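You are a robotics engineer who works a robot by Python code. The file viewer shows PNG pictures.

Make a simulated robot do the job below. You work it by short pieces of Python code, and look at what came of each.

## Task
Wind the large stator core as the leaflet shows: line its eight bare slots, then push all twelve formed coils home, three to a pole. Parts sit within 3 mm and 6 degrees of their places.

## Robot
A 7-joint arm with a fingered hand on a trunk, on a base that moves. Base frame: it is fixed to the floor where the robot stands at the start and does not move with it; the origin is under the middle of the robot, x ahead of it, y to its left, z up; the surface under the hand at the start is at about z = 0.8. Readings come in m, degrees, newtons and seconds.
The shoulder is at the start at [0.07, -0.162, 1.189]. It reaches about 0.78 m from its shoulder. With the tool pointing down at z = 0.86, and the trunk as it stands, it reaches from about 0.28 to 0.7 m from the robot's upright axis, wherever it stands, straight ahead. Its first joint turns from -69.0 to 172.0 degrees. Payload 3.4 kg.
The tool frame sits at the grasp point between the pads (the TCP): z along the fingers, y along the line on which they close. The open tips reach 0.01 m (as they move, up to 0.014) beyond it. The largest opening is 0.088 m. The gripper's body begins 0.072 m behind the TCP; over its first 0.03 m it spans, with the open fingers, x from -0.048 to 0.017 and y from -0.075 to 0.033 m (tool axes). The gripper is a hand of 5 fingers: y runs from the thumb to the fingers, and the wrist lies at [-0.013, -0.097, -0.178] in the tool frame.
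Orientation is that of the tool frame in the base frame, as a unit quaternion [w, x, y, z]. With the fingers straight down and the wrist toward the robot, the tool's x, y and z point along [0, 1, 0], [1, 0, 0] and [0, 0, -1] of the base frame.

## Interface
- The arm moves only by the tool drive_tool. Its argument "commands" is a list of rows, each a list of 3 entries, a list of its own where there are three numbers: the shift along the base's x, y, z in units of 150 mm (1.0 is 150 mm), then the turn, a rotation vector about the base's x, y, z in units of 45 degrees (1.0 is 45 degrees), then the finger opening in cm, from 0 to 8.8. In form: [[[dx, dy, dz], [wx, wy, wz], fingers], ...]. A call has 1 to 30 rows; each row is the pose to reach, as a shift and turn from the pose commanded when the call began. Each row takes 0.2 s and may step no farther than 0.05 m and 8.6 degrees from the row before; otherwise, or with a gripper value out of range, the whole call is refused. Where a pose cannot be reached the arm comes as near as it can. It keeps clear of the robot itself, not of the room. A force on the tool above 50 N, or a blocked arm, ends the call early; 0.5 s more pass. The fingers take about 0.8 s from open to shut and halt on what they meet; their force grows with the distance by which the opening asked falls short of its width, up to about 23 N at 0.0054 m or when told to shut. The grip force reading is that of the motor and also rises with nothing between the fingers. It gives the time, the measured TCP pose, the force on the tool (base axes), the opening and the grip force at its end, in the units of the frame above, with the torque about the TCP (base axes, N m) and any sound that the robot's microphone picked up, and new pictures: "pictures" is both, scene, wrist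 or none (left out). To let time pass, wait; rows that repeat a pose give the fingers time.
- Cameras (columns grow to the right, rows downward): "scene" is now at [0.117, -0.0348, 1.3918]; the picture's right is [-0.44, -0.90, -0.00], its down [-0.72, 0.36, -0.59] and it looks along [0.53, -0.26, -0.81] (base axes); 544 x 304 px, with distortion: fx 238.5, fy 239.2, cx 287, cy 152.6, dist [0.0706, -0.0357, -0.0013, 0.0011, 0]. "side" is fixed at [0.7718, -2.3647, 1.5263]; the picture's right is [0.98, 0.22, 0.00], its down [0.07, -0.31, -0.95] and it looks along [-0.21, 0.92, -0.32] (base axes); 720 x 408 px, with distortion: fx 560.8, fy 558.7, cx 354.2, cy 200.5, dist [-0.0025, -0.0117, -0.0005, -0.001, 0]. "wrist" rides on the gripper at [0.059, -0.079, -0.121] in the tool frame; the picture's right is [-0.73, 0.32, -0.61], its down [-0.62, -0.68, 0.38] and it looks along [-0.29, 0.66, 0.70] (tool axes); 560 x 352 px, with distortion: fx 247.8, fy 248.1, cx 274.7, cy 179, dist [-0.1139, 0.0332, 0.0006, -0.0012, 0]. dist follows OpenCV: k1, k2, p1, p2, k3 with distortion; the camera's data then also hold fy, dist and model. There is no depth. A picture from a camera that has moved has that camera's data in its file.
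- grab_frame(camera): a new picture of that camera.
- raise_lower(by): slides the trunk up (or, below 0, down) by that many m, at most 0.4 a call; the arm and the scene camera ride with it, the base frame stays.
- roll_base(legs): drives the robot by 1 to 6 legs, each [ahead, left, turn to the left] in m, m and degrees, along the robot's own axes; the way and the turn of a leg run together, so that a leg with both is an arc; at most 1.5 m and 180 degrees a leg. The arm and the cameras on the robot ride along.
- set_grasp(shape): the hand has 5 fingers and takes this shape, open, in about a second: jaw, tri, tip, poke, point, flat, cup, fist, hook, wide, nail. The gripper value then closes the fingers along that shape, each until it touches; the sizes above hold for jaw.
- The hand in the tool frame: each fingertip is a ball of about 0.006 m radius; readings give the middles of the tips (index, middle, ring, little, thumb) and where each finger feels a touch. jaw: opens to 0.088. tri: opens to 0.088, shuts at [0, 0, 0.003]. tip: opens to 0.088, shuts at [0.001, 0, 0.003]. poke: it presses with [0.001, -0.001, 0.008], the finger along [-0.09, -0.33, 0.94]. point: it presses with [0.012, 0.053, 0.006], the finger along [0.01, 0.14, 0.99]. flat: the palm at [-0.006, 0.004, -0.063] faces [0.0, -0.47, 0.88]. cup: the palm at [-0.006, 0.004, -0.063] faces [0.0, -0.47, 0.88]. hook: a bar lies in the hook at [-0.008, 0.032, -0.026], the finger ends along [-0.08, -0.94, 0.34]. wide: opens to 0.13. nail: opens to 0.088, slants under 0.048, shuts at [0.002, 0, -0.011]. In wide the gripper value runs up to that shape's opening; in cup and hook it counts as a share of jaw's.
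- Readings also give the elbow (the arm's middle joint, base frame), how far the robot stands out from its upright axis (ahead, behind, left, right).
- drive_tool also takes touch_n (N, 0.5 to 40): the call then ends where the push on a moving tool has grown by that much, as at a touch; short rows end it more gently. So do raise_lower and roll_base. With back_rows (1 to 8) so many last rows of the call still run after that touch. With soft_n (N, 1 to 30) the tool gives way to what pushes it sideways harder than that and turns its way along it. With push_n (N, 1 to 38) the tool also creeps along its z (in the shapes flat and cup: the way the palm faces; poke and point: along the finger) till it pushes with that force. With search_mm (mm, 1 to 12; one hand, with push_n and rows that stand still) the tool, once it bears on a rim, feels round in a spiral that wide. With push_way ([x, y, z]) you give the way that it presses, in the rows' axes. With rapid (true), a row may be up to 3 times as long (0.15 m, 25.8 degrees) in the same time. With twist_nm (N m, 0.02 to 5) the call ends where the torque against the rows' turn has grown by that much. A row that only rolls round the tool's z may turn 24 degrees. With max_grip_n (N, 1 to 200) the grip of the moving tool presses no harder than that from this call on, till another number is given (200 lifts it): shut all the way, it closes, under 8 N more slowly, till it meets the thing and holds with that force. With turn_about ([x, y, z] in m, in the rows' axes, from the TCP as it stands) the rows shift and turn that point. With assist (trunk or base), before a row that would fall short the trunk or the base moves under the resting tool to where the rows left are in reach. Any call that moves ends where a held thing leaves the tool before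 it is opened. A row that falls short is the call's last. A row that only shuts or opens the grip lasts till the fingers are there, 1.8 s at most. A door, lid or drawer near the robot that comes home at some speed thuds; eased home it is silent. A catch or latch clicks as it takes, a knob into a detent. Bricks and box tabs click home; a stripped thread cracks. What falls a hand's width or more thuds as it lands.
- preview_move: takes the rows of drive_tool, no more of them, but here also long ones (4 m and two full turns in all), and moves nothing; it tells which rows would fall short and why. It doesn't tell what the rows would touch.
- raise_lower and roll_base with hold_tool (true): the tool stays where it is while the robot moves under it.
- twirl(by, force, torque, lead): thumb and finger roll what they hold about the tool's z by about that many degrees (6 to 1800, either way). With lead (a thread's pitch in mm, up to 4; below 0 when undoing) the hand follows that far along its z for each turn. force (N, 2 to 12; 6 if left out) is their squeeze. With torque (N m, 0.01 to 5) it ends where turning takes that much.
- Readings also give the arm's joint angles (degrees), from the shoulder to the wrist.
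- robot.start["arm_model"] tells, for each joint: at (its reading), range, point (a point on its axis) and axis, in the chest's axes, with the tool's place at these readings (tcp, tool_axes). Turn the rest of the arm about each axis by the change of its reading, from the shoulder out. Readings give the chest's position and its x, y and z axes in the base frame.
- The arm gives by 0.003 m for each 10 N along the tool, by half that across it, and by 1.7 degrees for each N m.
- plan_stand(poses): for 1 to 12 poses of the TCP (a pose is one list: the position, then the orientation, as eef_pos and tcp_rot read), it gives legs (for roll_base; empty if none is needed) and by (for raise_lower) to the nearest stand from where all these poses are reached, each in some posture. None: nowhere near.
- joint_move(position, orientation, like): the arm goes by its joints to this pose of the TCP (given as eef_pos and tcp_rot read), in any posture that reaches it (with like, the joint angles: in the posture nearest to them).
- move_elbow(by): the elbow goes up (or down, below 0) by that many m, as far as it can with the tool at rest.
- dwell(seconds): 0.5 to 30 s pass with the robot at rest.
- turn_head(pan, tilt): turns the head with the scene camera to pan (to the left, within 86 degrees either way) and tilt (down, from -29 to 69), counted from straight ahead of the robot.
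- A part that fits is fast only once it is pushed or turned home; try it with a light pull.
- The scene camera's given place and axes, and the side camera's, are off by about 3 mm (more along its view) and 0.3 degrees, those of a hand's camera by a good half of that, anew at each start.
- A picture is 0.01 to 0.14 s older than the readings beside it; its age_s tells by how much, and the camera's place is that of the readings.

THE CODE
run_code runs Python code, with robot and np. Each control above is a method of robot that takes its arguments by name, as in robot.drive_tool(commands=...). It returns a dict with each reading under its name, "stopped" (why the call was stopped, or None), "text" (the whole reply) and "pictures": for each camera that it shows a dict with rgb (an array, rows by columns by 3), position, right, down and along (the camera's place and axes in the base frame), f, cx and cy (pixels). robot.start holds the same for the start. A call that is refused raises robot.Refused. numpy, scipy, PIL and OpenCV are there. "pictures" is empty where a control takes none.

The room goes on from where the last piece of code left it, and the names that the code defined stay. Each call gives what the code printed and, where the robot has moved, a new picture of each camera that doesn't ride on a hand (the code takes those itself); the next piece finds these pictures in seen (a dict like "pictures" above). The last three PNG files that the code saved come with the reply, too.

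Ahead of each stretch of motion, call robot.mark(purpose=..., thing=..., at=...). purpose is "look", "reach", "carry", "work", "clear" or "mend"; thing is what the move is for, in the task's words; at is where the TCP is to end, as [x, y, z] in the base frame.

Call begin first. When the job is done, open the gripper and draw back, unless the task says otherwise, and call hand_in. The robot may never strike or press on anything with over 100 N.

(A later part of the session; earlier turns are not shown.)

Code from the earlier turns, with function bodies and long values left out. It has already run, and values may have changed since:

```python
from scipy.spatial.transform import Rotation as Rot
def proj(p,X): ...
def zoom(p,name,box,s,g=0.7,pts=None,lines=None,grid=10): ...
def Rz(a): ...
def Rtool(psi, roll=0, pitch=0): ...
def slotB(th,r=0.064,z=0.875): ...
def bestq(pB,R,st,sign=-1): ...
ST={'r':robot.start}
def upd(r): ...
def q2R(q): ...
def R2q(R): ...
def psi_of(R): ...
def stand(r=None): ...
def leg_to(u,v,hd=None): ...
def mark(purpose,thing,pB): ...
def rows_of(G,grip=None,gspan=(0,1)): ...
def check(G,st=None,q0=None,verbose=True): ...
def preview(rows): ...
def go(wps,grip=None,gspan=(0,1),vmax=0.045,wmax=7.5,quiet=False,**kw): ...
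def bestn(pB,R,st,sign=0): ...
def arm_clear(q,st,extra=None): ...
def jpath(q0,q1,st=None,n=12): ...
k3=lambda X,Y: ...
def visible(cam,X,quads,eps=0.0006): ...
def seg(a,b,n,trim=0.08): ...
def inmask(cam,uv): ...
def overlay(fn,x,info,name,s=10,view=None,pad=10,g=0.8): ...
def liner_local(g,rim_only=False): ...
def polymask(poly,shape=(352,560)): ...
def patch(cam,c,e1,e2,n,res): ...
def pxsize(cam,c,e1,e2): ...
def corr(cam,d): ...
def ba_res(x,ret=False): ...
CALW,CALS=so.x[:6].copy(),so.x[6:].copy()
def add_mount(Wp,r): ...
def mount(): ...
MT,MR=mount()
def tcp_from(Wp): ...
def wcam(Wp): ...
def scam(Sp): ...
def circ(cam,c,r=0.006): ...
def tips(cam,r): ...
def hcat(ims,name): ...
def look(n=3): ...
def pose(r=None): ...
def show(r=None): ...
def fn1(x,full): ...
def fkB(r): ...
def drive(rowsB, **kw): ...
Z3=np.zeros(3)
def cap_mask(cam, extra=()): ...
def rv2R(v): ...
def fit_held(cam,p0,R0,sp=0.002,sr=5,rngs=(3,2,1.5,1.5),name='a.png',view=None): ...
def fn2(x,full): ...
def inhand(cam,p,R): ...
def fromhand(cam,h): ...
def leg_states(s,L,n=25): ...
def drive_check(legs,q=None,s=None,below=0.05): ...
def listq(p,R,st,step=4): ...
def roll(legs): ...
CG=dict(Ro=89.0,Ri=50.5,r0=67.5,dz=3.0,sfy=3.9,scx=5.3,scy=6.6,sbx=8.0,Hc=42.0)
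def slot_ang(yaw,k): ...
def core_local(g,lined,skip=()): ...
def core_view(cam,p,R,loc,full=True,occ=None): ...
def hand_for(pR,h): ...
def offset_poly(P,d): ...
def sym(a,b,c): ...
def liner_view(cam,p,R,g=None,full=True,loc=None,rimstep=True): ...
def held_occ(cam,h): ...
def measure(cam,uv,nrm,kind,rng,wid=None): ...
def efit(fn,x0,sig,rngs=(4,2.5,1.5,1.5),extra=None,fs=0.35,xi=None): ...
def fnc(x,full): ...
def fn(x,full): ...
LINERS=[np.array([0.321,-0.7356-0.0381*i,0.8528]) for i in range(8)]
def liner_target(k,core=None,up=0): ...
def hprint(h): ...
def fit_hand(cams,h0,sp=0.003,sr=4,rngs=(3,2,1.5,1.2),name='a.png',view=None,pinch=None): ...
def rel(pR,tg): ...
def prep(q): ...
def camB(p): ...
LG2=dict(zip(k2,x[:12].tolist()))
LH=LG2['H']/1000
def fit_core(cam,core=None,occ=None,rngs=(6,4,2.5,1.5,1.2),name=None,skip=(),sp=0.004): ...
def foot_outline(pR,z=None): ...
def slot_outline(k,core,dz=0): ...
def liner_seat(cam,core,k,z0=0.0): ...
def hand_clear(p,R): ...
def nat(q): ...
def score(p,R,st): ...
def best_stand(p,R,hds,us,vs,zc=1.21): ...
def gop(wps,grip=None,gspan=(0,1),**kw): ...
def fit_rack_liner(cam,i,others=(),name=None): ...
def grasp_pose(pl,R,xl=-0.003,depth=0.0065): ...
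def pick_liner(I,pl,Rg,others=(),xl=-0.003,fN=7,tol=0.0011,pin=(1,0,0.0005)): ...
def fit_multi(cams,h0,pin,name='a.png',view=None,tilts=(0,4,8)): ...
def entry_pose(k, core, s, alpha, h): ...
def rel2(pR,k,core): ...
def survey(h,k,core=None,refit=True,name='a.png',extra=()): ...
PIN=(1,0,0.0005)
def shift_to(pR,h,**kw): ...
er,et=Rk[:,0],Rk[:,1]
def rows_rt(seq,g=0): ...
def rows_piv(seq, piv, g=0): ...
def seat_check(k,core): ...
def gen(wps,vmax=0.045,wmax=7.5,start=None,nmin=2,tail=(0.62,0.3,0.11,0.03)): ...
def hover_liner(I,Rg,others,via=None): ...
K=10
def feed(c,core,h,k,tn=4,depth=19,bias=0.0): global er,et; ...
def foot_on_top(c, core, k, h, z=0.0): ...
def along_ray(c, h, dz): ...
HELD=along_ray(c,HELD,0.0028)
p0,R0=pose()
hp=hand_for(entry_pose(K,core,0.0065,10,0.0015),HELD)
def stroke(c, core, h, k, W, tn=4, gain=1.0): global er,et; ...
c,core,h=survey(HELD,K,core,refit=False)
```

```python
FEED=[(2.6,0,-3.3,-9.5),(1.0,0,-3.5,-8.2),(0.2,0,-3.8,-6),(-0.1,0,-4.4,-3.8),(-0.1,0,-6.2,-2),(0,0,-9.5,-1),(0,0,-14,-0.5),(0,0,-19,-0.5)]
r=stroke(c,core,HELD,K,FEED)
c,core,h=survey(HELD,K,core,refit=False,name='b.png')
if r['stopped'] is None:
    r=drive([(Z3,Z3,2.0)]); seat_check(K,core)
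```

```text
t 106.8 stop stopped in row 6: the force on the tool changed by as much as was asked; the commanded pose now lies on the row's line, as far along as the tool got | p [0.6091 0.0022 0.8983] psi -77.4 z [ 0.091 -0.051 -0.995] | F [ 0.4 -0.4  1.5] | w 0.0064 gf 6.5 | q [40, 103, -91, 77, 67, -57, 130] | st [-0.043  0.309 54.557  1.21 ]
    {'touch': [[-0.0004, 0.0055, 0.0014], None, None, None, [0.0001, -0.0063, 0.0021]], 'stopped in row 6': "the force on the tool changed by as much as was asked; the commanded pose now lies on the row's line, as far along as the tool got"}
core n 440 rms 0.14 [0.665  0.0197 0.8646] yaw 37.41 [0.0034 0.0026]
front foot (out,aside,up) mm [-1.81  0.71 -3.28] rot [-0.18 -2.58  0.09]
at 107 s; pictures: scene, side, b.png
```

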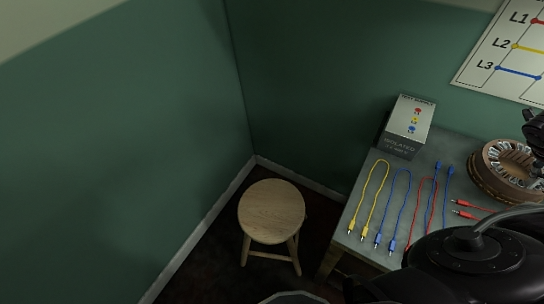

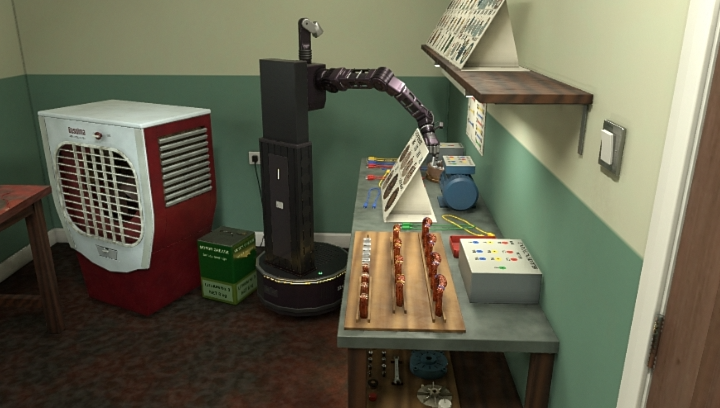

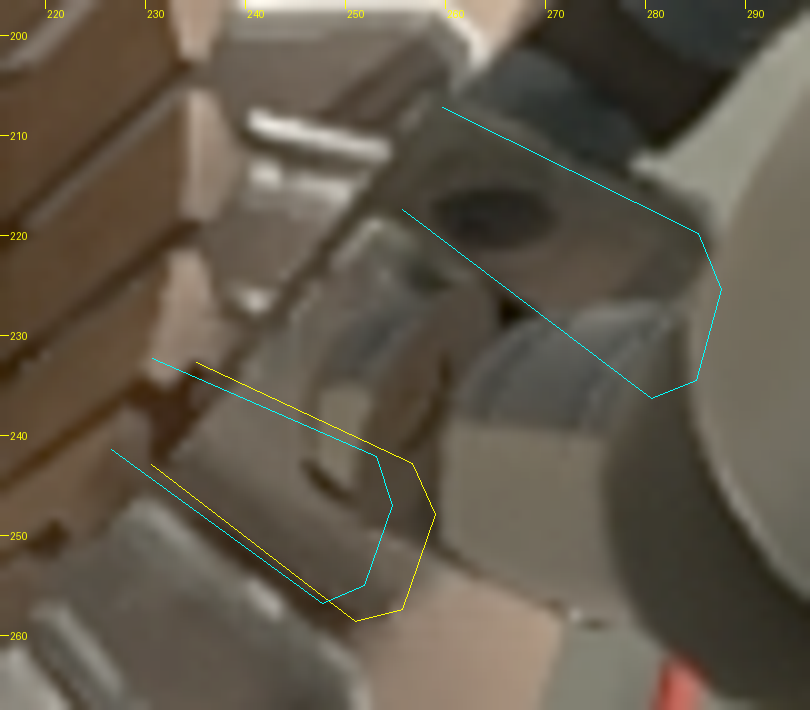

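```python
h=fit_multi([c],HELD,PIN,'b.png',tilts=(-4,-7,-10)); rel2(fromhand(c,h),K,core); foot_on_top(c,core,K,h)
hcat([zoom(c,None,(222,222,270,266),16,g=0.5,grid=5),zoom(c,None,(222,222,270,266),16,g=0.5,grid=5,lines=[(proj(c,slot_outline(K,core)),(255,255,0)),(proj(c,foot_outline(fromhand(c,h))),(0,255,255))])],'a.png')
```

```text
n 56 rms 0.18 top in tool [-3.17 -0.53 -7.1 ] bottom [-13.2   -3.82  34.6 ] axis [ 0.233  0.077 -0.969] out [-0.972  0.016 -0.233]
front foot (out,aside,up) mm [ 2.4   1.3  -4.31] rot [-0.76 -8.79 -2.09]
if on top: corner offsets [[1.2, -1.2], [1.7, -0.3], [1.8, -0.1], [1.5, -0.0], [1.3, -0.1], [0.9, -1.0]]
at 107 s; pictures: b.png, a.png
```

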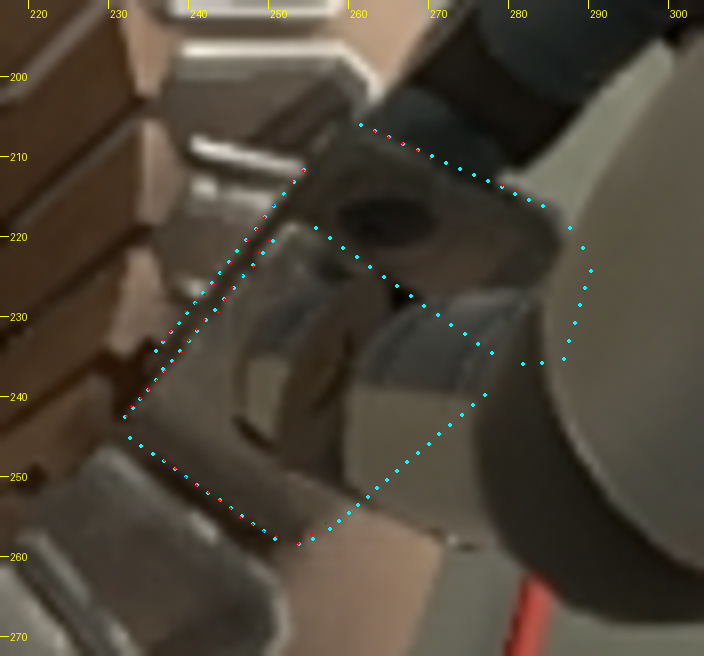

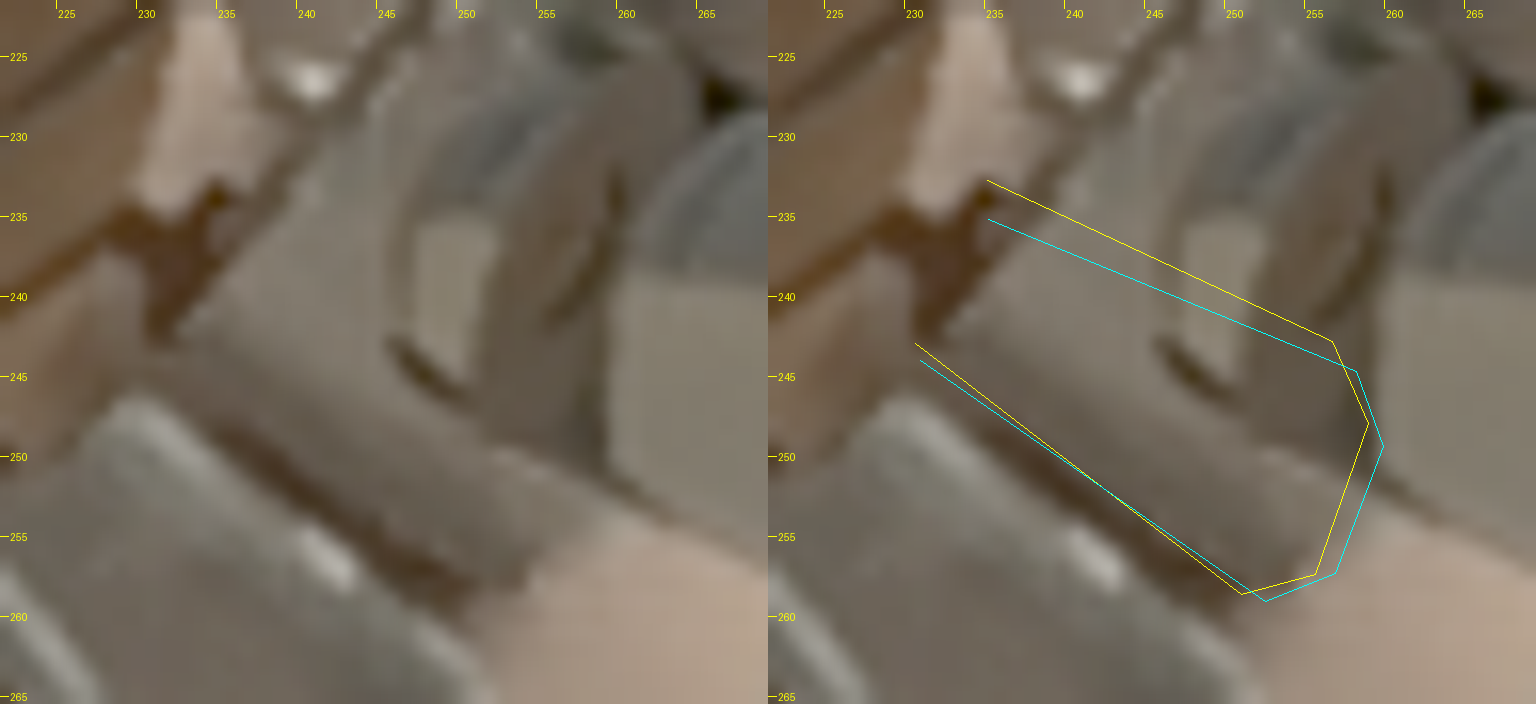

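```python
HELD=along_ray(c,h,0.0012); rel2(fromhand(c,HELD),K,core)
r=stroke(c,core,HELD,K,[(2.0,0.3,-1.5,-8.7),(0.6,0.3,-1.2,-8.6),(-0.4,0.3,-1.3,-8),(-0.4,0.3,-1.6,-6),(-0.3,0.3,-2.2,-3.8),(-0.2,0.3,-3.6,-2),(0,0.3,-6.5,-1),(0,0.3,-11,-0.5),(0,0.3,-16,-0.5),(0,0.3,-19,-0.5)])
c,core,h=survey(HELD,K,core,refit=False,name='b.png')
if r['stopped'] is None:
    r=drive([(Z3,Z3,2.0)]); seat_check(K,core)
```

```text
front foot (out,aside,up) mm [ 1.92  0.64 -3.08] rot [-1.13 -8.64 -2.12]
t 109.4 stop None | p [0.6046 0.0016 0.8805] psi -78.2 z [ 0.237 -0.018 -0.971] | F [0.2 0.7 0.3] | w 0.0064 gf 7.4 | q [39, 104, -96, 82, 57, -50, 148] | st [-0.043  0.309 54.552  1.21 ]
    {'touch': [[0.0, 0.0048, 0.0018], None, None, None, [-0.0006, -0.0064, 0.0005]]}
core n 431 rms 0.13 [0.6642 0.0198 0.864 ] yaw 37.34 [0.0023 0.0038]
front foot (out,aside,up) mm [  0.08   0.47 -19.3 ] rot [-1.07  0.05 -2.16]
t 110.7 stop None | p [0.6046 0.0016 0.8808] psi -78.2 z [ 0.238 -0.018 -0.971] | F [0.4 1.  0.5] | w 0.0198 gf 0.1 | q [39, 104, -96, 82, 57, -50, 148] | st [-0.043  0.309 54.557  1.21 ]
    {'mean force': [-0.06, 0.24, -0.02]}
core n 433 rms 0.13 [0.6641 0.0198 0.864 ] yaw 37.34 [0.0025 0.0037]
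slot 10 offset mm [-0.01 -0.   -0.04] n 14 rms 0.06
at 111 s; pictures: scene, side, b.png, a.png
```

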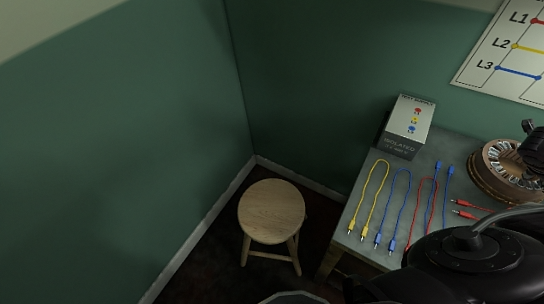

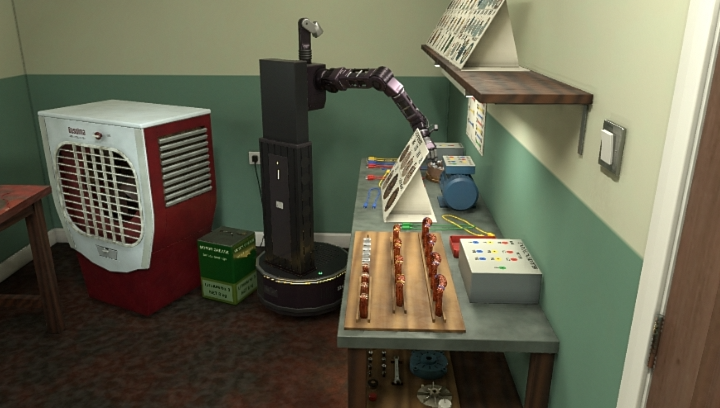

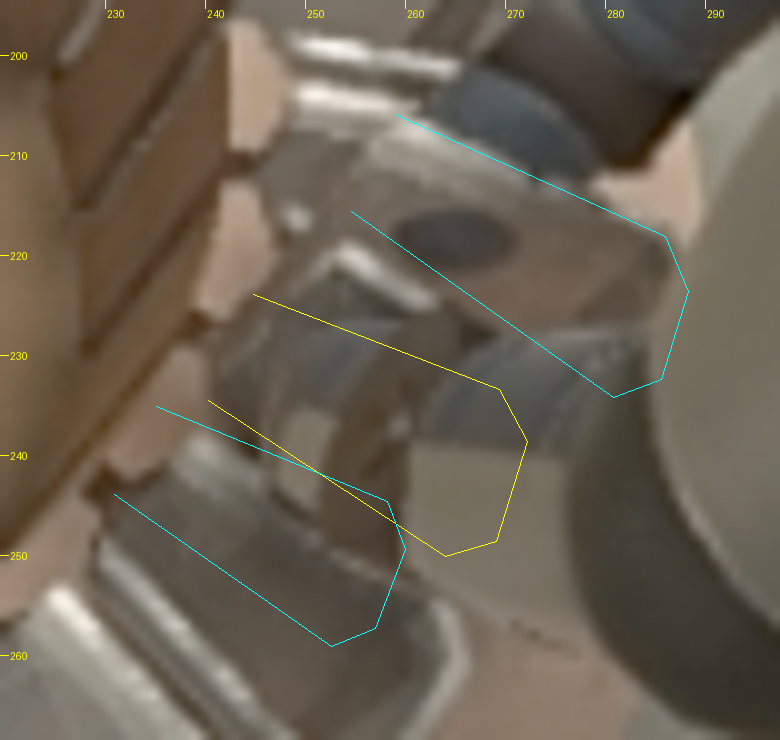

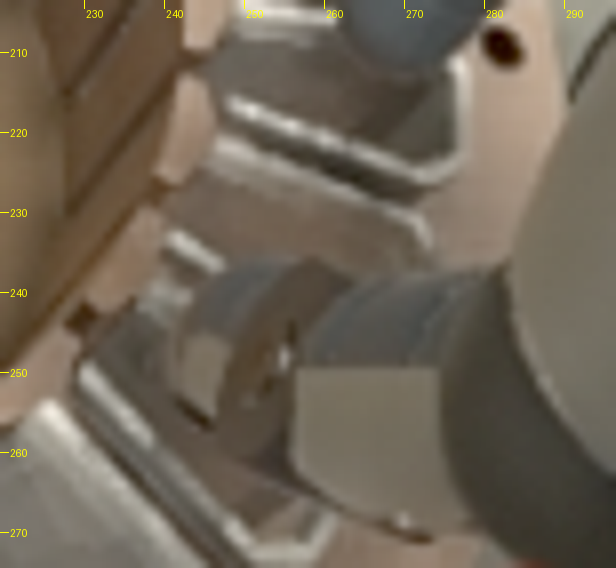

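```python
def sim(wps,st,start,q0,vmax=0.045):
    G=gen(wps,vmax,start=start); out,q=check(G,st,q0,verbose=False)
    Pp,rv,p0,R0=G; hc=min(hand_clear(p,Rot.from_rotvec(v).as_matrix()@R0) for p,v in zip(Pp,rv))
    return dict(n=len(Pp),m=min(o[0] for o in out),step=max(o[1] for o in out),cl=min(o[2] for o in out),hc=round(float(hc),3),q=q.round().astype(int).tolist())
def tcp_at(q,st): return arm_clear(np.array(q,float),st)[:2]
I=3; s=stand(); p0,R0=pose(); q0=ST['r']['joint angles']
for cu,cv in ((0.41,-0.02),(0.41,-0.08)):
  carry=(np.array([cu,cv,0.985]),Rtool(-80,0))
  a=sim([(p0+[0,0,0.035],R0),((0.52,0.0,0.965),Rtool(-80,5)),carry],s,(p0,R0),q0); print('retract',cu,cv,a)
  for hd,u,dv in ((54,-0.14,0.33),(54,-0.19,0.40),(38,-0.14,0.36),(38,-0.19,0.42)):
    L=leg_to(u,LINERS[I][1]+dv,hd); s2,tp=drive_check([L],a['q'],below=0.012)
    Rg=Rtool(-90,-3); gp=grasp_pose(LINERS[I],Rg)[0]
    b=sim([(gp+[0,0,0.05],Rg),(gp,Rg)],s2,tp,a['q']); print('  ',hd,u,dv,b)
```

```text
retract 0.41 -0.02 {'n': 9, 'm': 9, 'step': 8, 'cl': 12, 'hc': 0.099, 'q': [29, 137, -98, 123, 63, -48, 144]}
drive: arm 0.109 hand 0.048 part 0.062 base umax -0.043 tin 0.105 end tcp [ 0.308 -0.849  0.981] psi -80
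   54 -0.14 0.33 {'n': 7, 'm': 11, 'step': 7, 'cl': 17, 'hc': 0.059, 'q': [31, 111, -107, 106, 62, -48, 160]}
drive: arm 0.119 hand 0.053 part 0.070 base umax -0.043 tin 0.095 end tcp [ 0.258 -0.779  0.981] psi -80
   54 -0.19 0.4 {'n': 8, 'm': 12, 'step': 11, 'cl': 17, 'hc': 0.059, 'q': [37, 107, -116, 83, 79, -39, 136]}
drive: arm 0.105 hand 0.048 part 0.059 base umax -0.042 tin 0.117 end tcp [ 0.2   -0.93   0.981] psi -96
   38 -0.14 0.36 {'n': 9, 'm': 11, 'step': 7, 'cl': 17, 'hc': 0.059, 'q': [15, 103, -75, 104, 62, -61, 152]}
drive: arm 0.115 hand 0.054 part 0.066 base umax -0.043 tin 0.109 end tcp [ 0.15  -0.87   0.981] psi -96
   38 -0.19 0.42 {'n': 10, 'm': 11, 'step': 7, 'cl': 17, 'hc': 0.059, 'q': [30, 99, -86, 84, 69, -58, 132]}
retract 0.41 -0.08 {'n': 10, 'm': 9, 'step': 8, 'cl': 12, 'hc': 0.051, 'q': [30, 137, -107, 113, 65, -38, 136]}
drive: arm 0.105 hand 0.044 part 0.058 base umax -0.043 tin 0.105 end tcp [ 0.304 -0.912  0.982] psi -81
   54 -0.14 0.33 {'n': 7, 'm': 11, 'step': 8, 'cl': 17, 'hc': 0.059, 'q': [31, 111, -107, 106, 62, -48, 160]}
drive: arm 0.111 hand 0.046 part 0.062 base umax -0.043 tin 0.095 end tcp [ 0.254 -0.842  0.982] psi -81
   54 -0.19 0.4 {'n': 8, 'm': 13, 'step': 8, 'cl': 17, 'hc': 0.059, 'q': [31, 106, -113, 83, 81, -37, 137]}
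drive: arm 0.103 hand 0.044 part 0.059 base umax -0.042 tin 0.117 end tcp [ 0.178 -0.989  0.982] psi -97
   38 -0.14 0.36 {'n': 10, 'm': 11, 'step': 8, 'cl': 17, 'hc': 0.059, 'q': [15, 103, -75, 104, 62, -61, 152]}
drive: arm 0.110 hand 0.046 part 0.062 base umax -0.043 tin 0.109 end tcp [ 0.128 -0.929  0.982] psi -97
   38 -0.19 0.42 {'n': 10, 'm': 11, 'step': 8, 'cl': 17, 'hc': 0.059, 'q': [19, 99, -77, 84, 70, -56, 133]}
at 111 s; pictures: none, as the robot has not moved
```

```python
I=3; Rg=Rtool(-90,-12); s=stand(); p0,R0=pose()
carry=(np.array([0.41,-0.04,0.985]),Rtool(-80,-3))
mark('clear','slot liner 3',carry[0])
gop([(p0+[0,0,0.035],R0),((0.52,-0.005,0.965),Rtool(-80,5)),carry],2.4,(0.1,0.6))
L=leg_to(-0.16,LINERS[I][1]+0.37,52); s2,tp=drive_check([L],below=0.012)
gp=grasp_pose(LINERS[I],Rg)[0]; print(sim([(gp+[0,0,0.05],Rg),(gp,Rg)],s2,tp,ST['r']['joint angles']))
mark('reach','slot liner 4',gp)
roll([L]); pl=hover_liner(I,Rg,[I+1])
```

```text
rows 10 min margin 9 arm clear cm 12 hand clear 0.083 [  31.  137. -100.  118.   67.  -48.  135.]
preview: every row is in reach
t 113.6 stop None | p [ 0.4105 -0.0398  0.9847] psi -79.7 z [-0.048 -0.001 -0.999] | F [ 1.2  0.1 -1.2] | w 0.026 gf 0.0 | q [38, 139, -100, 119, 66, -54, 133] | st [-0.045  0.308 54.557  1.21 ]
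drive: arm 0.109 hand 0.050 part 0.064 base umax -0.045 tin 0.101 end tcp [ 0.277 -0.847  0.988] psi -82
{'n': 7, 'm': 13, 'step': 10, 'cl': 17, 'hc': 0.055, 'q': [41, 107, -111, 90, 79, -54, 132]}
t 118.2 stop None | p [ 0.3002 -0.8347  0.9852] psi -81.2 z [-0.047 -0.    -0.999] | F [0.2 0.8 0.4] | w 0.0261 gf 0.0 | q [38, 139, -100, 119, 66, -54, 133] | st [-0.146 -0.476 53.017  1.211]
rows 7 min margin 13 arm clear cm 18 hand clear 0.075 [  38.  112. -110.   94.   78.  -52.  132.]
preview: every row is in reach
t 120.0 stop None | p [ 0.3178 -0.8501  0.8701] psi -90.0 z [-0.207  0.001 -0.978] | F [-0.1  0.6 -0.5] | w 0.0261 gf 0.0 | q [39, 113, -110, 96, 77, -53, 133] | st [-0.145 -0.476 53.02   1.211]
liner 3 n 174 rms 0.19 d mm [3.23 2.96 1.16] yaw -0.6
to go mm [  4.2   3.1 -19.2]
at 120 s; pictures: scene, side, a.png
```

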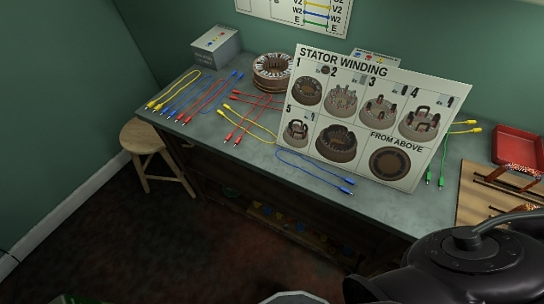

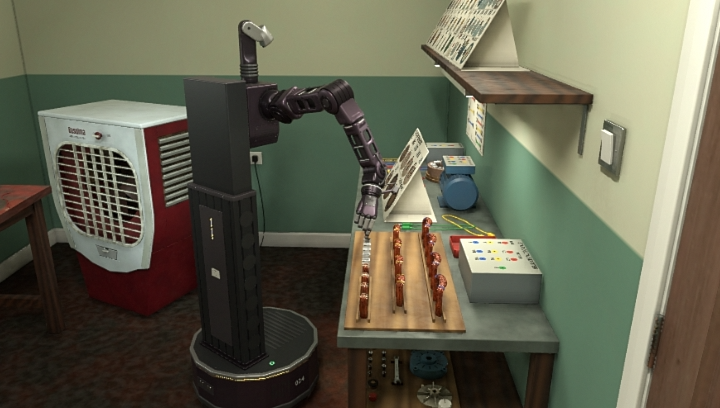

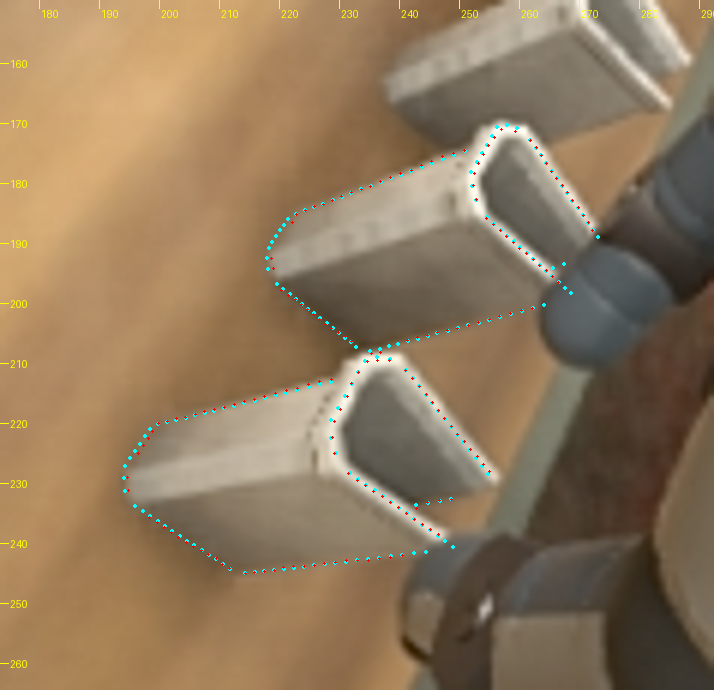

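```python
CALW[:3]+=MR@np.array([-0.00128,0.00163,0.00255]); print(CALW)
LINERS=[np.array([0.3228,-0.7344-0.0381*i,0.8518]) for i in range(8)]
CORE=(np.array([0.6641,0.0184,0.8613]),Rz(37.43)); CB=CORE[0]
c=look(3); c['mask']=cap_mask(c); pl=fit_rack_liner(c,I,[I+1])
def grasp_pose(pl,R,xl=-0.003,depth=0.0058):
    c=pl+np.array([xl,0,-depth]); return c-R@np.array([0,0,0.0035]),R
c2,h0=pick_liner(I,pl,Rg,[I+1])
HELD=fit_multi([c2],h0,PIN,'a.png'); fit_multi([c2],HELD,None,None,tilts=(0,))
```

```text
[-0.0003  0.0029  0.0017  0.1227  0.0387 -0.2923]
liner 3 n 173 rms 0.19 d mm [-0.29  0.23  0.05] yaw -0.5
t 121.1 stop None | p [ 0.321  -0.8496  0.8517] psi -90.0 z [-0.208  0.001 -0.978] | F [-0.6 -0.4  0.6] | w 0.0261 gf 0.2 | q [39, 110, -112, 93, 77, -50, 135] | st [-0.145 -0.476 53.017  1.211]
liner 3 n 125 rms 0.21 d mm [ 0.62 -0.76  1.76] yaw -0.7
left over mm [ 0.2  0.1 -0.5]
t 122.7 stop None | p [ 0.321  -0.8495  0.8517] psi -90.0 z [-0.208  0.    -0.978] | F [-0.5 -0.1  1. ] | w 0.011 gf 6.8 | q [39, 110, -112, 93, 77, -50, 135] | st [-0.145 -0.476 53.017  1.211]
    {'mean force': [-0.18, 0.05, 0.04], 'touch': [[0.0009, 0.0066, 0.0012], None, None, None, [0.0007, -0.0062, 0.0008]]}
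n 65 rms 0.20 top in tool [ 3.23 -0.01 -6.22] bottom [10.95 -2.02 36.05] axis [-0.179  0.047 -0.983] out [ 0.984  0.022 -0.179]
n 65 rms 0.19 top in tool [ 3.23  0.04 -6.2 ] bottom [10.96 -2.03 36.07] axis [-0.18   0.048 -0.983] out [ 0.984  0.021 -0.179]
at 123 s; pictures: scene, side, a.png
```

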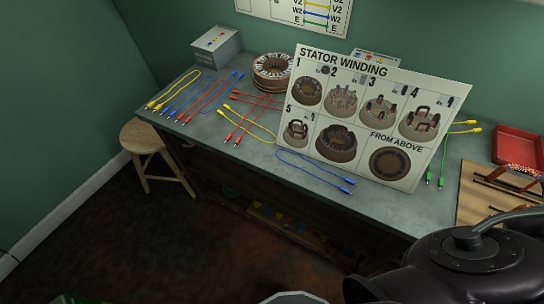

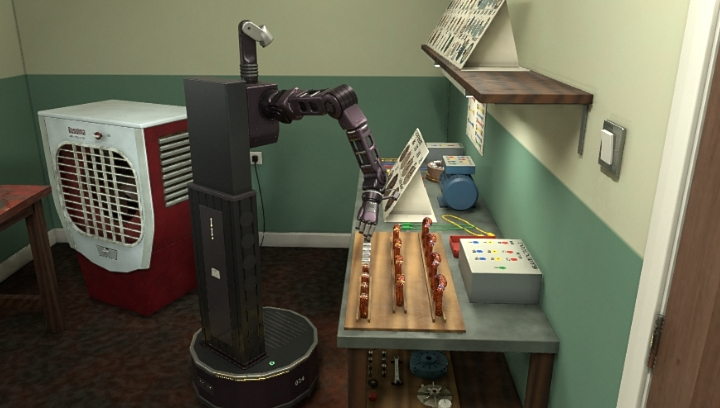

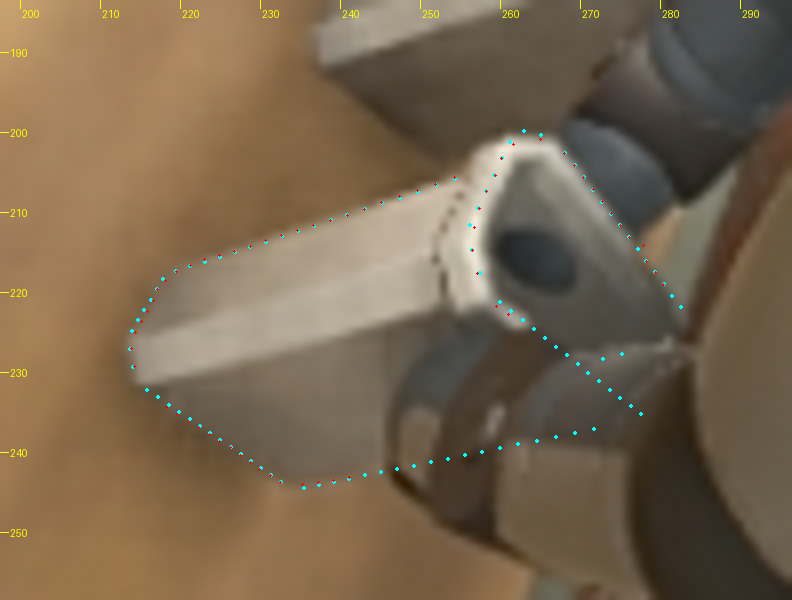

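```python
K=4
mark('carry','slot liner 4',slotB(105,z=0.89))
p0,R0=pose(); s=stand()
carry=(np.array([s[0]+0.44,s[1]-0.33,0.99]),Rtool(-65,-5))
gop([(p0+[0,0,0.012],R0),(p0+[0,0,0.04],R0),carry],vmax=0.03)
ca=look(3); ca['mask']=cap_mask(ca); HELD=fit_multi([ca],HELD,PIN,None,tilts=(0,))
hp=hand_for(entry_pose(K,CORE,0.006,10,0.012),HELD); print(hp[0],psi_of(hp[1]),hp[1][:,2])
for v in (0.2,0.25,0.3):
    L=leg_to(-0.035,v); s,tp=drive_check([L])
    print(sim([((0.52,0.03,0.98),Rtool(-25,0)),(hp[0]+[-0.008,0,0.025],hp[1]),hp,(hp[0]-[0,0,0.035],hp[1])],s,tp,ST['r']['joint angles']))
```

```text
rows 10 min margin 7 arm clear cm 17 hand clear 0.069 [ 23. 139. -98. 127.  52. -41. 139.]
preview: every row is in reach
t 124.8 stop None | p [ 0.2955 -0.8043  0.9858] psi -65.0 z [-0.079 -0.035 -0.996] | F [ 0.4 -0.2 -0.2] | w 0.0111 gf 7.1 | q [37, 141, -100, 127, 54, -52, 130] | st [-0.145 -0.475 53.02   1.211]
    {'touch': [[0.0011, 0.0057, 0.0008], None, None, None, [0.0009, -0.0046, 0.0004]]}
n 65 rms 0.18 top in tool [ 3.19  0.74 -5.83] bottom [10.96 -1.74 36.4 ] axis [-0.181  0.058 -0.982] out [ 0.984  0.015 -0.18 ]
[0.6478 0.078  0.9122] 15.215309395006186 [ 0.0592  0.0085 -0.9982]
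drive: arm 0.113 hand 0.041 part 0.039 base umax -0.035 tin 0.124 end tcp [ 0.403 -0.129  0.99 ] psi -65
{'n': 16, 'm': 6, 'step': 10, 'cl': 11, 'hc': 0.033, 'q': [25, 100, -76, 85, 32, -11, 89]}
drive: arm 0.119 hand 0.047 part 0.046 base umax -0.035 tin 0.117 end tcp [ 0.403 -0.079  0.99 ] psi -65
{'n': 16, 'm': 6, 'step': 39, 'cl': 11, 'hc': 0.064, 'q': [44, 102, -96, 80, 59, -3, 59]}
drive: arm 0.125 hand 0.053 part 0.052 base umax -0.035 tin 0.110 end tcp [ 0.403 -0.029  0.99 ] psi -65
{'n': 16, 'm': 6, 'step': 15, 'cl': 11, 'hc': 0.085, 'q': [36, 102, -98, 72, 43, 8, 79]}
at 125 s; pictures: scene, side
```

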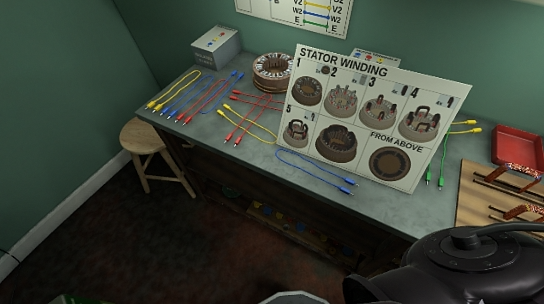

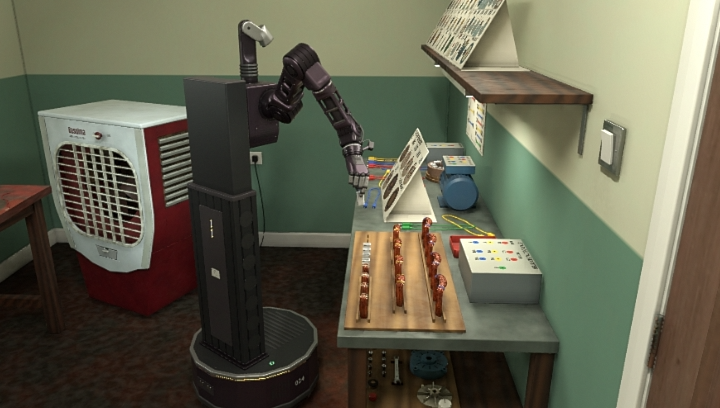

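```python
def approach(K,h,vias,name='a.png',extra=()):
    hp=hand_for(entry_pose(K,CORE,0.006,10,0.012),h)
    gop(vias+[(hp[0]+[-0.006,0.003,0.025],hp[1]),hp])
    c,core,h=survey(h,K,name=None,extra=extra)
    mark('work','slot liner into its slot',hp[0]-[0,0,0.03])
    shift_to(entry_pose(K,core,0.0065,10,0.002),h)
    c,core,_=survey(h,K,core,refit=False,name=name)
    return c,core,h
L=leg_to(-0.04,0.21); drive_check([L]); roll([L])
cb=look(3); cb['mask']=cap_mask(cb); HELD=fit_multi([cb],HELD,PIN,None,tilts=(0,))
c,core,HELD=approach(K,HELD,[((0.49,0.02,0.985),Rtool(-30,0))])
```

```text
drive: arm 0.118 hand 0.046 part 0.046 base umax -0.040 tin 0.118 end tcp [ 0.398 -0.119  0.99 ] psi -65
t 128.5 stop None | p [ 0.4053 -0.1108  0.9875] psi -65.1 z [-0.082 -0.037 -0.996] | F [-0.1  0.3  0.3] | w 0.0111 gf 6.6 | q [37, 141, -100, 127, 54, -52, 130] | st [-0.037  0.216 53.179  1.21 ]
    {'touch': [[0.0008, 0.0057, 0.0007], None, None, None, [0.0015, -0.0049, 0.0012]]}
n 64 rms 0.21 top in tool [ 3.13  0.81 -5.68] bottom [10.85 -1.67 36.57] axis [-0.18   0.058 -0.982] out [ 0.984  0.017 -0.179]
rows 15 min margin 7 arm clear cm 10 hand clear 0.041 [ 20. 106. -72.  87.  45.  -7.  78.]
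preview: every row is in reach
t 132.0 stop None | p [0.6448 0.078  0.9136] psi 15.5 z [ 0.062  0.015 -0.998] | F [0.5 0.4 0.4] | w 0.0112 gf 6.8 | q [21, 107, -74, 88, 38, -7, 86] | st [-0.037  0.216 53.179  1.21 ]
    {'touch': [[0.0016, 0.0065, 0.0004], None, None, None, [0.001, -0.0057, 0.0013]]}
core n 236 rms 0.13 [0.664  0.0188 0.8628] yaw 37.46 [-0.0012  0.0001]
n 59 rms 0.19 top in tool [ 2.92  0.77 -5.84] bottom [11.14 -1.72 36.31] axis [-0.191  0.058 -0.98 ] out [ 0.982  0.019 -0.19 ]
front foot (out,aside,up) mm [ 6.79  2.69 11.93] rot [ -0.16 -10.95   0.06]
t 133.0 stop None | p [0.6485 0.0785 0.9024] psi 15.4 z [ 0.063 -0.004 -0.998] | F [-0.6 -0.1 -0.6] | w 0.0112 gf 7.3 | q [20, 105, -73, 87, 38, -8, 85] | st [-0.037  0.216 53.179  1.21 ]
    {'touch': [[0.0014, 0.0075, 0.0014], None, None, None, [0.0008, -0.0054, 0.0013]]}
core n 216 rms 0.13 [0.6642 0.018  0.8624] yaw 37.41 [-0.0017  0.001 ]
front foot (out,aside,up) mm [ 6.42 -0.81  1.19] rot [ 0.11 -9.9   0.01]
at 133 s; pictures: scene, side, a.png
```

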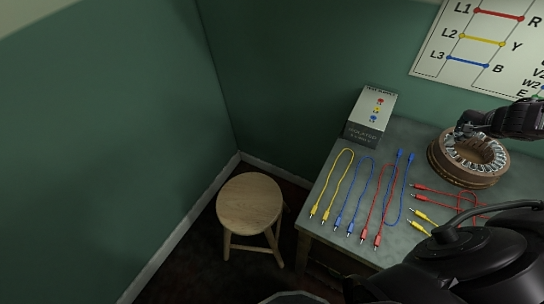

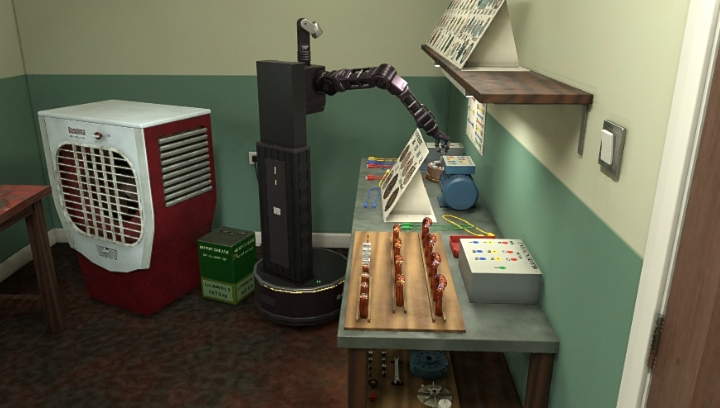

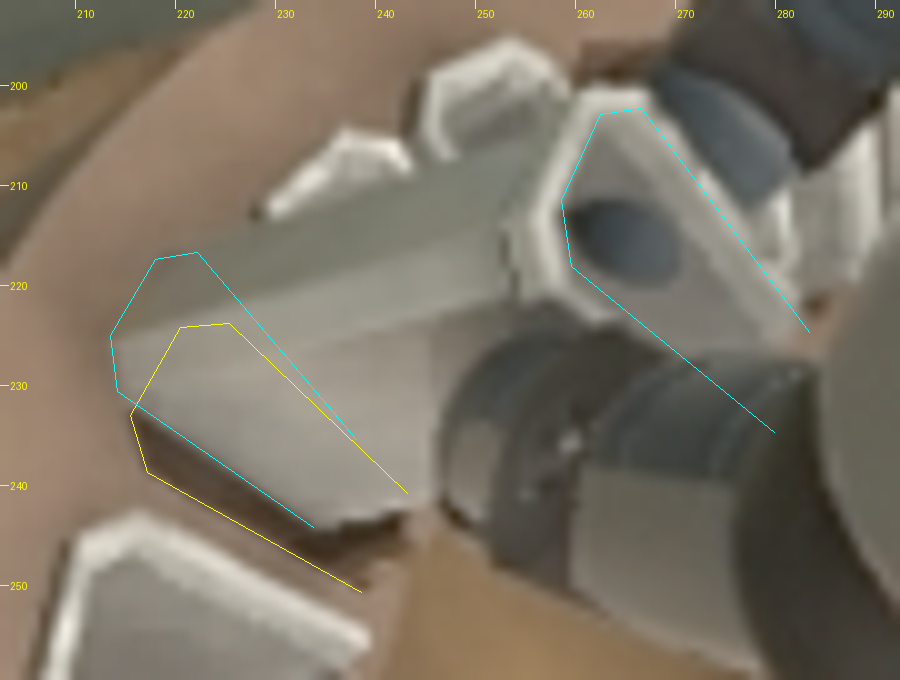

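```python
FEED=[(6.0,0,0.2,-10),(5.3,0,-1.2,-10),(3.8,0,-1.7,-10),(1.9,0,-1.8,-10),(0.2,0,-1.8,-9.5),(-0.5,0,-1.8,-8),(-0.5,0,-2.0,-6),(-0.3,0,-2.5,-3.8),(-0.2,0,-3.8,-2),(0,0,-6.5,-1),(0,0,-11,-0.5),(0,0,-15.5,-0.5),(0,0,-19,-0.5)]
def finish(c,core,h,K,W=None):
    r=stroke(c,core,h,K,W or FEED)
    c,core,_=survey(h,K,core,refit=False,name='b.png' if r['stopped'] else None)
    if r['stopped'] is None:
        drive([(Z3,Z3,2.0)]); x=seat_check(K,core); return c,core,abs(x[2])<0.001
    return c,core,False
c,core,ok=finish(c,core,HELD,K); print(ok)
```

```text
t 136.0 stop None | p [0.6479 0.0791 0.8816] psi 15.9 z [ 0.107 -0.158 -0.982] | F [-0.6 -0.2  0.6] | w 0.0112 gf 7.0 | q [24, 101, -74, 89, 28, -22, 87] | st [-0.037  0.216 53.179  1.21 ]
    {'touch': [[0.0008, 0.0049, 0.001], None, None, None, [0.0022, -0.0046, 0.0012]]}
core n 219 rms 0.14 [0.6646 0.0187 0.8623] yaw 37.44 [-0.002   0.0022]
front foot (out,aside,up) mm [  0.45   0.14 -18.45] rot [-0.07 -0.73 -0.07]
t 137.4 stop None | p [0.6478 0.079  0.8816] psi 15.9 z [ 0.107 -0.158 -0.982] | F [-0.2  0.8  0.6] | w 0.0225 gf 0.0 | q [24, 101, -74, 89, 28, -21, 87] | st [-0.037  0.216 53.179  1.21 ]
    {'mean force': [0.07, -0.08, 0.03]}
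core n 217 rms 0.14 [0.6646 0.0187 0.8623] yaw 37.43 [-0.0009  0.0031]
slot 4 offset mm [-0.16  0.11 -0.23] n 28 rms 0.17
True
at 137 s; pictures: scene, side, a.png
```

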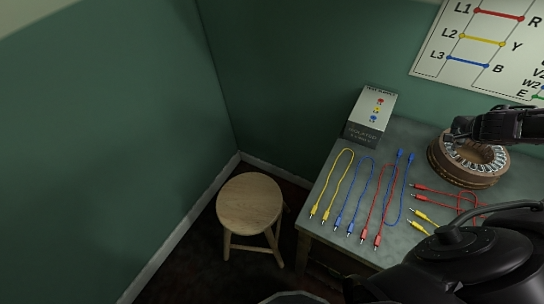

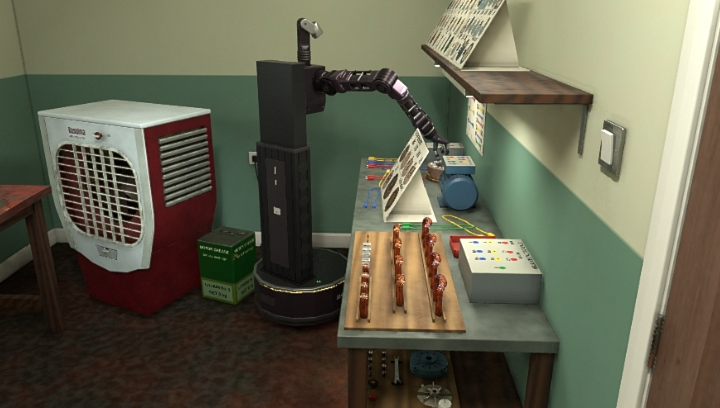

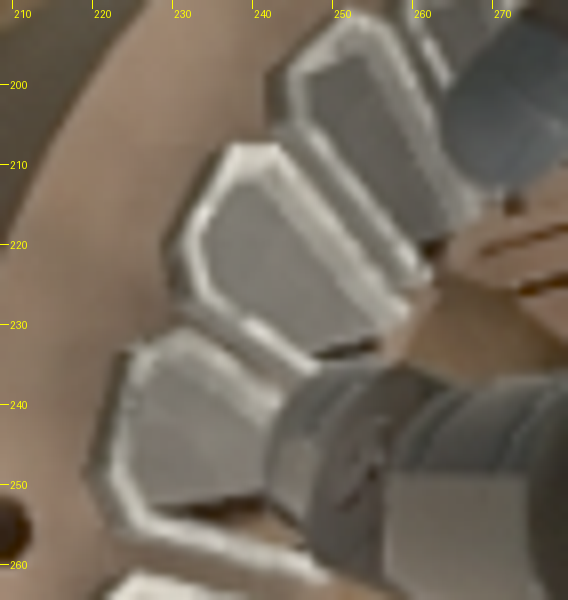

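```python
def back_right(psi_mid,name):
    s=stand(); p0,R0=pose()
    carry=(np.array([s[0]+0.445,s[1]-0.33,0.985]),Rtool(-70,-5))
    mark('clear',name,carry[0])
    gop([(p0+[-0.004,0,0.035],R0),((0.50,max(0.02,carry[0][1]+0.03),0.98),Rtool(psi_mid,-3)),carry],2.4,(0.1,0.6))
def to_liner_right(I,Rg,others):
    L=leg_to(-0.16,LINERS[I][1]+0.37,52); s2,tp=drive_check([L],below=0.012)
    gp=grasp_pose(LINERS[I],Rg)[0]; a=sim([(gp+[0,0,0.05],Rg),(gp,Rg)],s2,tp,ST['r']['joint angles']); print(a)
    if a['m']<3: raise Exception('reach')
    mark('reach','slot liner %d'%(I+1),gp); roll([L]); return hover_liner(I,Rg,others)
I=4; Rg=Rtool(-90,-10)
back_right(-30,'slot liner 4'); pl=to_liner_right(I,Rg,[I+1])
```

```text
rows 16 min margin 8 arm clear cm 11 hand clear 0.034 [ 28. 138. -97. 125.  59. -47. 136.]
preview: every row is in reach
t 140.9 stop None | p [ 0.4056 -0.1155  0.9855] psi -69.9 z [-0.087 -0.027 -0.996] | F [ 0.3 -0.4  0.3] | w 0.0248 gf 0.1 | q [34, 139, -98, 125, 59, -52, 132] | st [-0.039  0.216 53.179  1.212]
drive: arm 0.109 hand 0.041 part 0.059 base umax -0.039 tin 0.118 end tcp [ 0.276 -0.855  0.988] psi -71
{'n': 8, 'm': 10, 'step': 10, 'cl': 17, 'hc': 0.056, 'q': [41, 108, -111, 91, 77, -52, 135]}
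t 145.1 stop None | p [ 0.2715 -0.8646  0.9865] psi -71.3 z [-0.089 -0.026 -0.996] | F [-0.1 -0.3  0.3] | w 0.0248 gf 0.1 | q [34, 139, -98, 125, 59, -52, 132] | st [-0.164 -0.524 51.756  1.21 ]
rows 8 min margin 11 arm clear cm 19 hand clear 0.076 [  36.  110. -104.   93.   78.  -54.  134.]
preview: every row is in reach
t 147.1 stop None | p [ 0.3229 -0.8893  0.8688] psi -90.0 z [-0.169 -0.002 -0.986] | F [ 1.1  0.6 -0.7] | w 0.0248 gf 0.1 | q [33, 110, -102, 94, 78, -53, 135] | st [-0.164 -0.525 51.751  1.212]
liner 4 n 147 rms 0.20 d mm [ 0.19 -0.28  0.39] yaw -0.7
to go mm [ -2.3   2.2 -19. ]
at 147 s; pictures: scene, side, a.png
```

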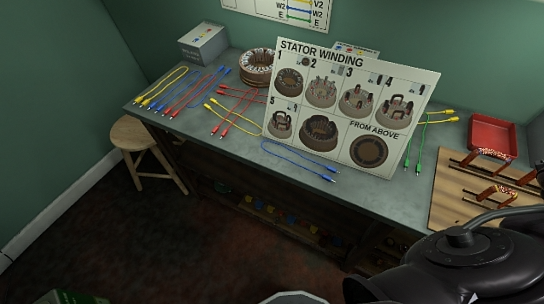

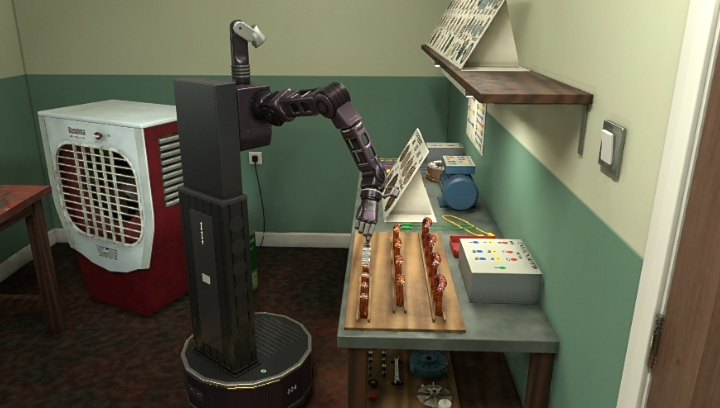

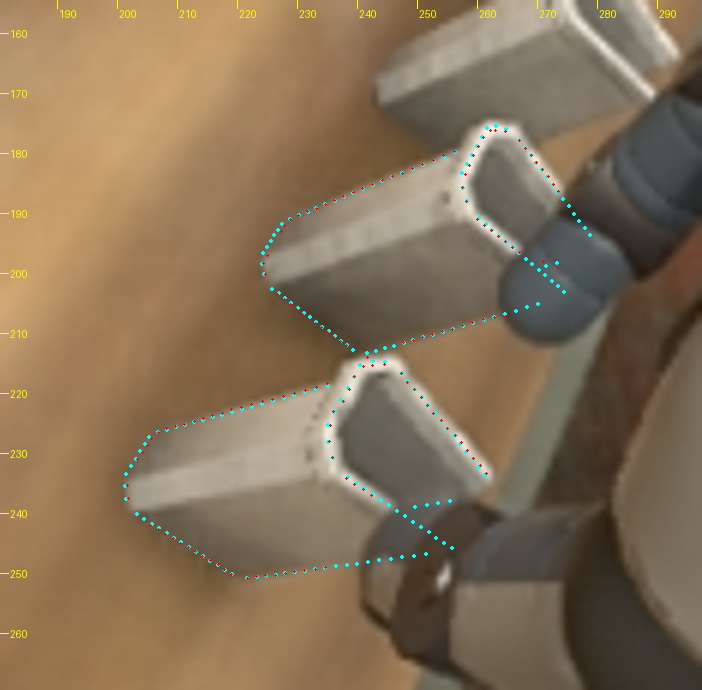

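```python
def lift_right(K,h,name,vs,via):
    mark('carry',name,slotB(45+15*K,z=0.89))
    p0,R0=pose(); s=stand()
    carry=(np.array([s[0]+0.44,s[1]-0.33,0.99]),Rtool(-65,-5))
    gop([(p0+[0,0,0.012],R0),(p0+[0,0,0.04],R0),carry],vmax=0.03)
    ca=look(3); ca['mask']=cap_mask(ca); h=fit_multi([ca],h,PIN,'a.png',tilts=(0,))
    hp=hand_for(entry_pose(K,CORE,0.006,10,0.012),h); hq=hand_for(entry_pose(K,CORE,0,0,-0.02),h); print(hp[0],psi_of(hp[1]),hp[1][:,2])
    for v in vs:
        L=leg_to(-0.035,v); s,tp=drive_check([L]); print(v,sim(via+[(hp[0]+[-0.008,0,0.025],hp[1]),hp,hq],s,tp,ST['r']['joint angles']))
    return h
c2,h0=pick_liner(I,pl,Rg,[I+1])
HELD=fit_multi([c2],h0,PIN,None)
K=1; via=[((0.52,0.03,0.985),Rtool(-45,0))]
HELD=lift_right(K,HELD,'slot liner 5',(0.2,0.25,0.3),via)
```

```text
t 148.4 stop None | p [ 0.3195 -0.8878  0.8488] psi -90.0 z [-0.172 -0.002 -0.985] | F [-0.7 -0.7 -0.2] | w 0.0248 gf 0.1 | q [33, 107, -104, 92, 77, -51, 137] | st [-0.164 -0.525 51.751  1.212]
liner 4 n 126 rms 0.18 d mm [-0.09  0.19 -0.82] yaw -0.3
left over mm [ 0.8  1.2 -0.2]
t 149.8 stop None | p [ 0.3202 -0.8854  0.8513] psi -90.0 z [-0.171 -0.    -0.985] | F [ 0.5 -0.3  0.1] | w 0.0075 gf 6.7 | q [33, 107, -104, 93, 77, -52, 138] | st [-0.164 -0.525 51.751  1.212]
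    {'touch': [[0.0014, 0.0061, 0.0003], None, None, None, [0.0011, -0.0056, -0.0001]]}
n 62 rms 0.19 top in tool [ 2.78  0.02 -4.42] bottom [ 9.25 -1.8  38.07] axis [-0.15   0.042 -0.988] out [ 0.989  0.023 -0.149]
rows 9 min margin 8 arm clear cm 19 hand clear 0.072 [ 28. 139. -97. 127.  54. -46. 136.]
preview: every row is in reach
t 152.1 stop None | p [ 0.2755 -0.8537  0.9881] psi -65.1 z [-0.086 -0.035 -0.996] | F [-0.2 -0.3 -0.7] | w 0.0075 gf 6.4 | q [34, 140, -97, 128, 55, -50, 132] | st [-0.164 -0.525 51.751  1.214]
    {'touch': [[0.0012, 0.006, 0.0013], None, None, None, [0.0006, -0.0059, 0.0002]]}
n 66 rms 0.18 top in tool [ 3.46 -0.19 -5.4 ] bottom [10.05 -2.31 37.05] axis [-0.153  0.049 -0.987] out [ 0.988 -0.014 -0.154]
[0.6953 0.0716 0.9125] -31.379216315490623 [ 0.0502 -0.0065 -0.9987]
drive: arm 0.115 hand 0.043 part 0.041 base umax -0.035 tin 0.123 end tcp [ 0.402 -0.128  0.992] psi -65
0.2 {'n': 14, 'm': 8, 'step': 16, 'cl': 10, 'hc': 0.037, 'q': [43, 80, -68, 67, 47, -64, 86]}
drive: arm 0.121 hand 0.049 part 0.049 base umax -0.035 tin 0.116 end tcp [ 0.402 -0.078  0.992] psi -65
0.25 {'n': 13, 'm': 8, 'step': 28, 'cl': 10, 'hc': 0.038, 'q': [60, 85, -94, 66, 54, -54, 86]}
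drive: arm 0.127 hand 0.057 part 0.054 base umax -0.035 tin 0.109 end tcp [ 0.402 -0.028  0.992] psi -65
0.3 {'n': 13, 'm': 8, 'step': 30, 'cl': 9, 'hc': 0.038, 'q': [20, 87, -56, 62, 56, -48, 80]}
at 152 s; pictures: scene, side, a.png
```

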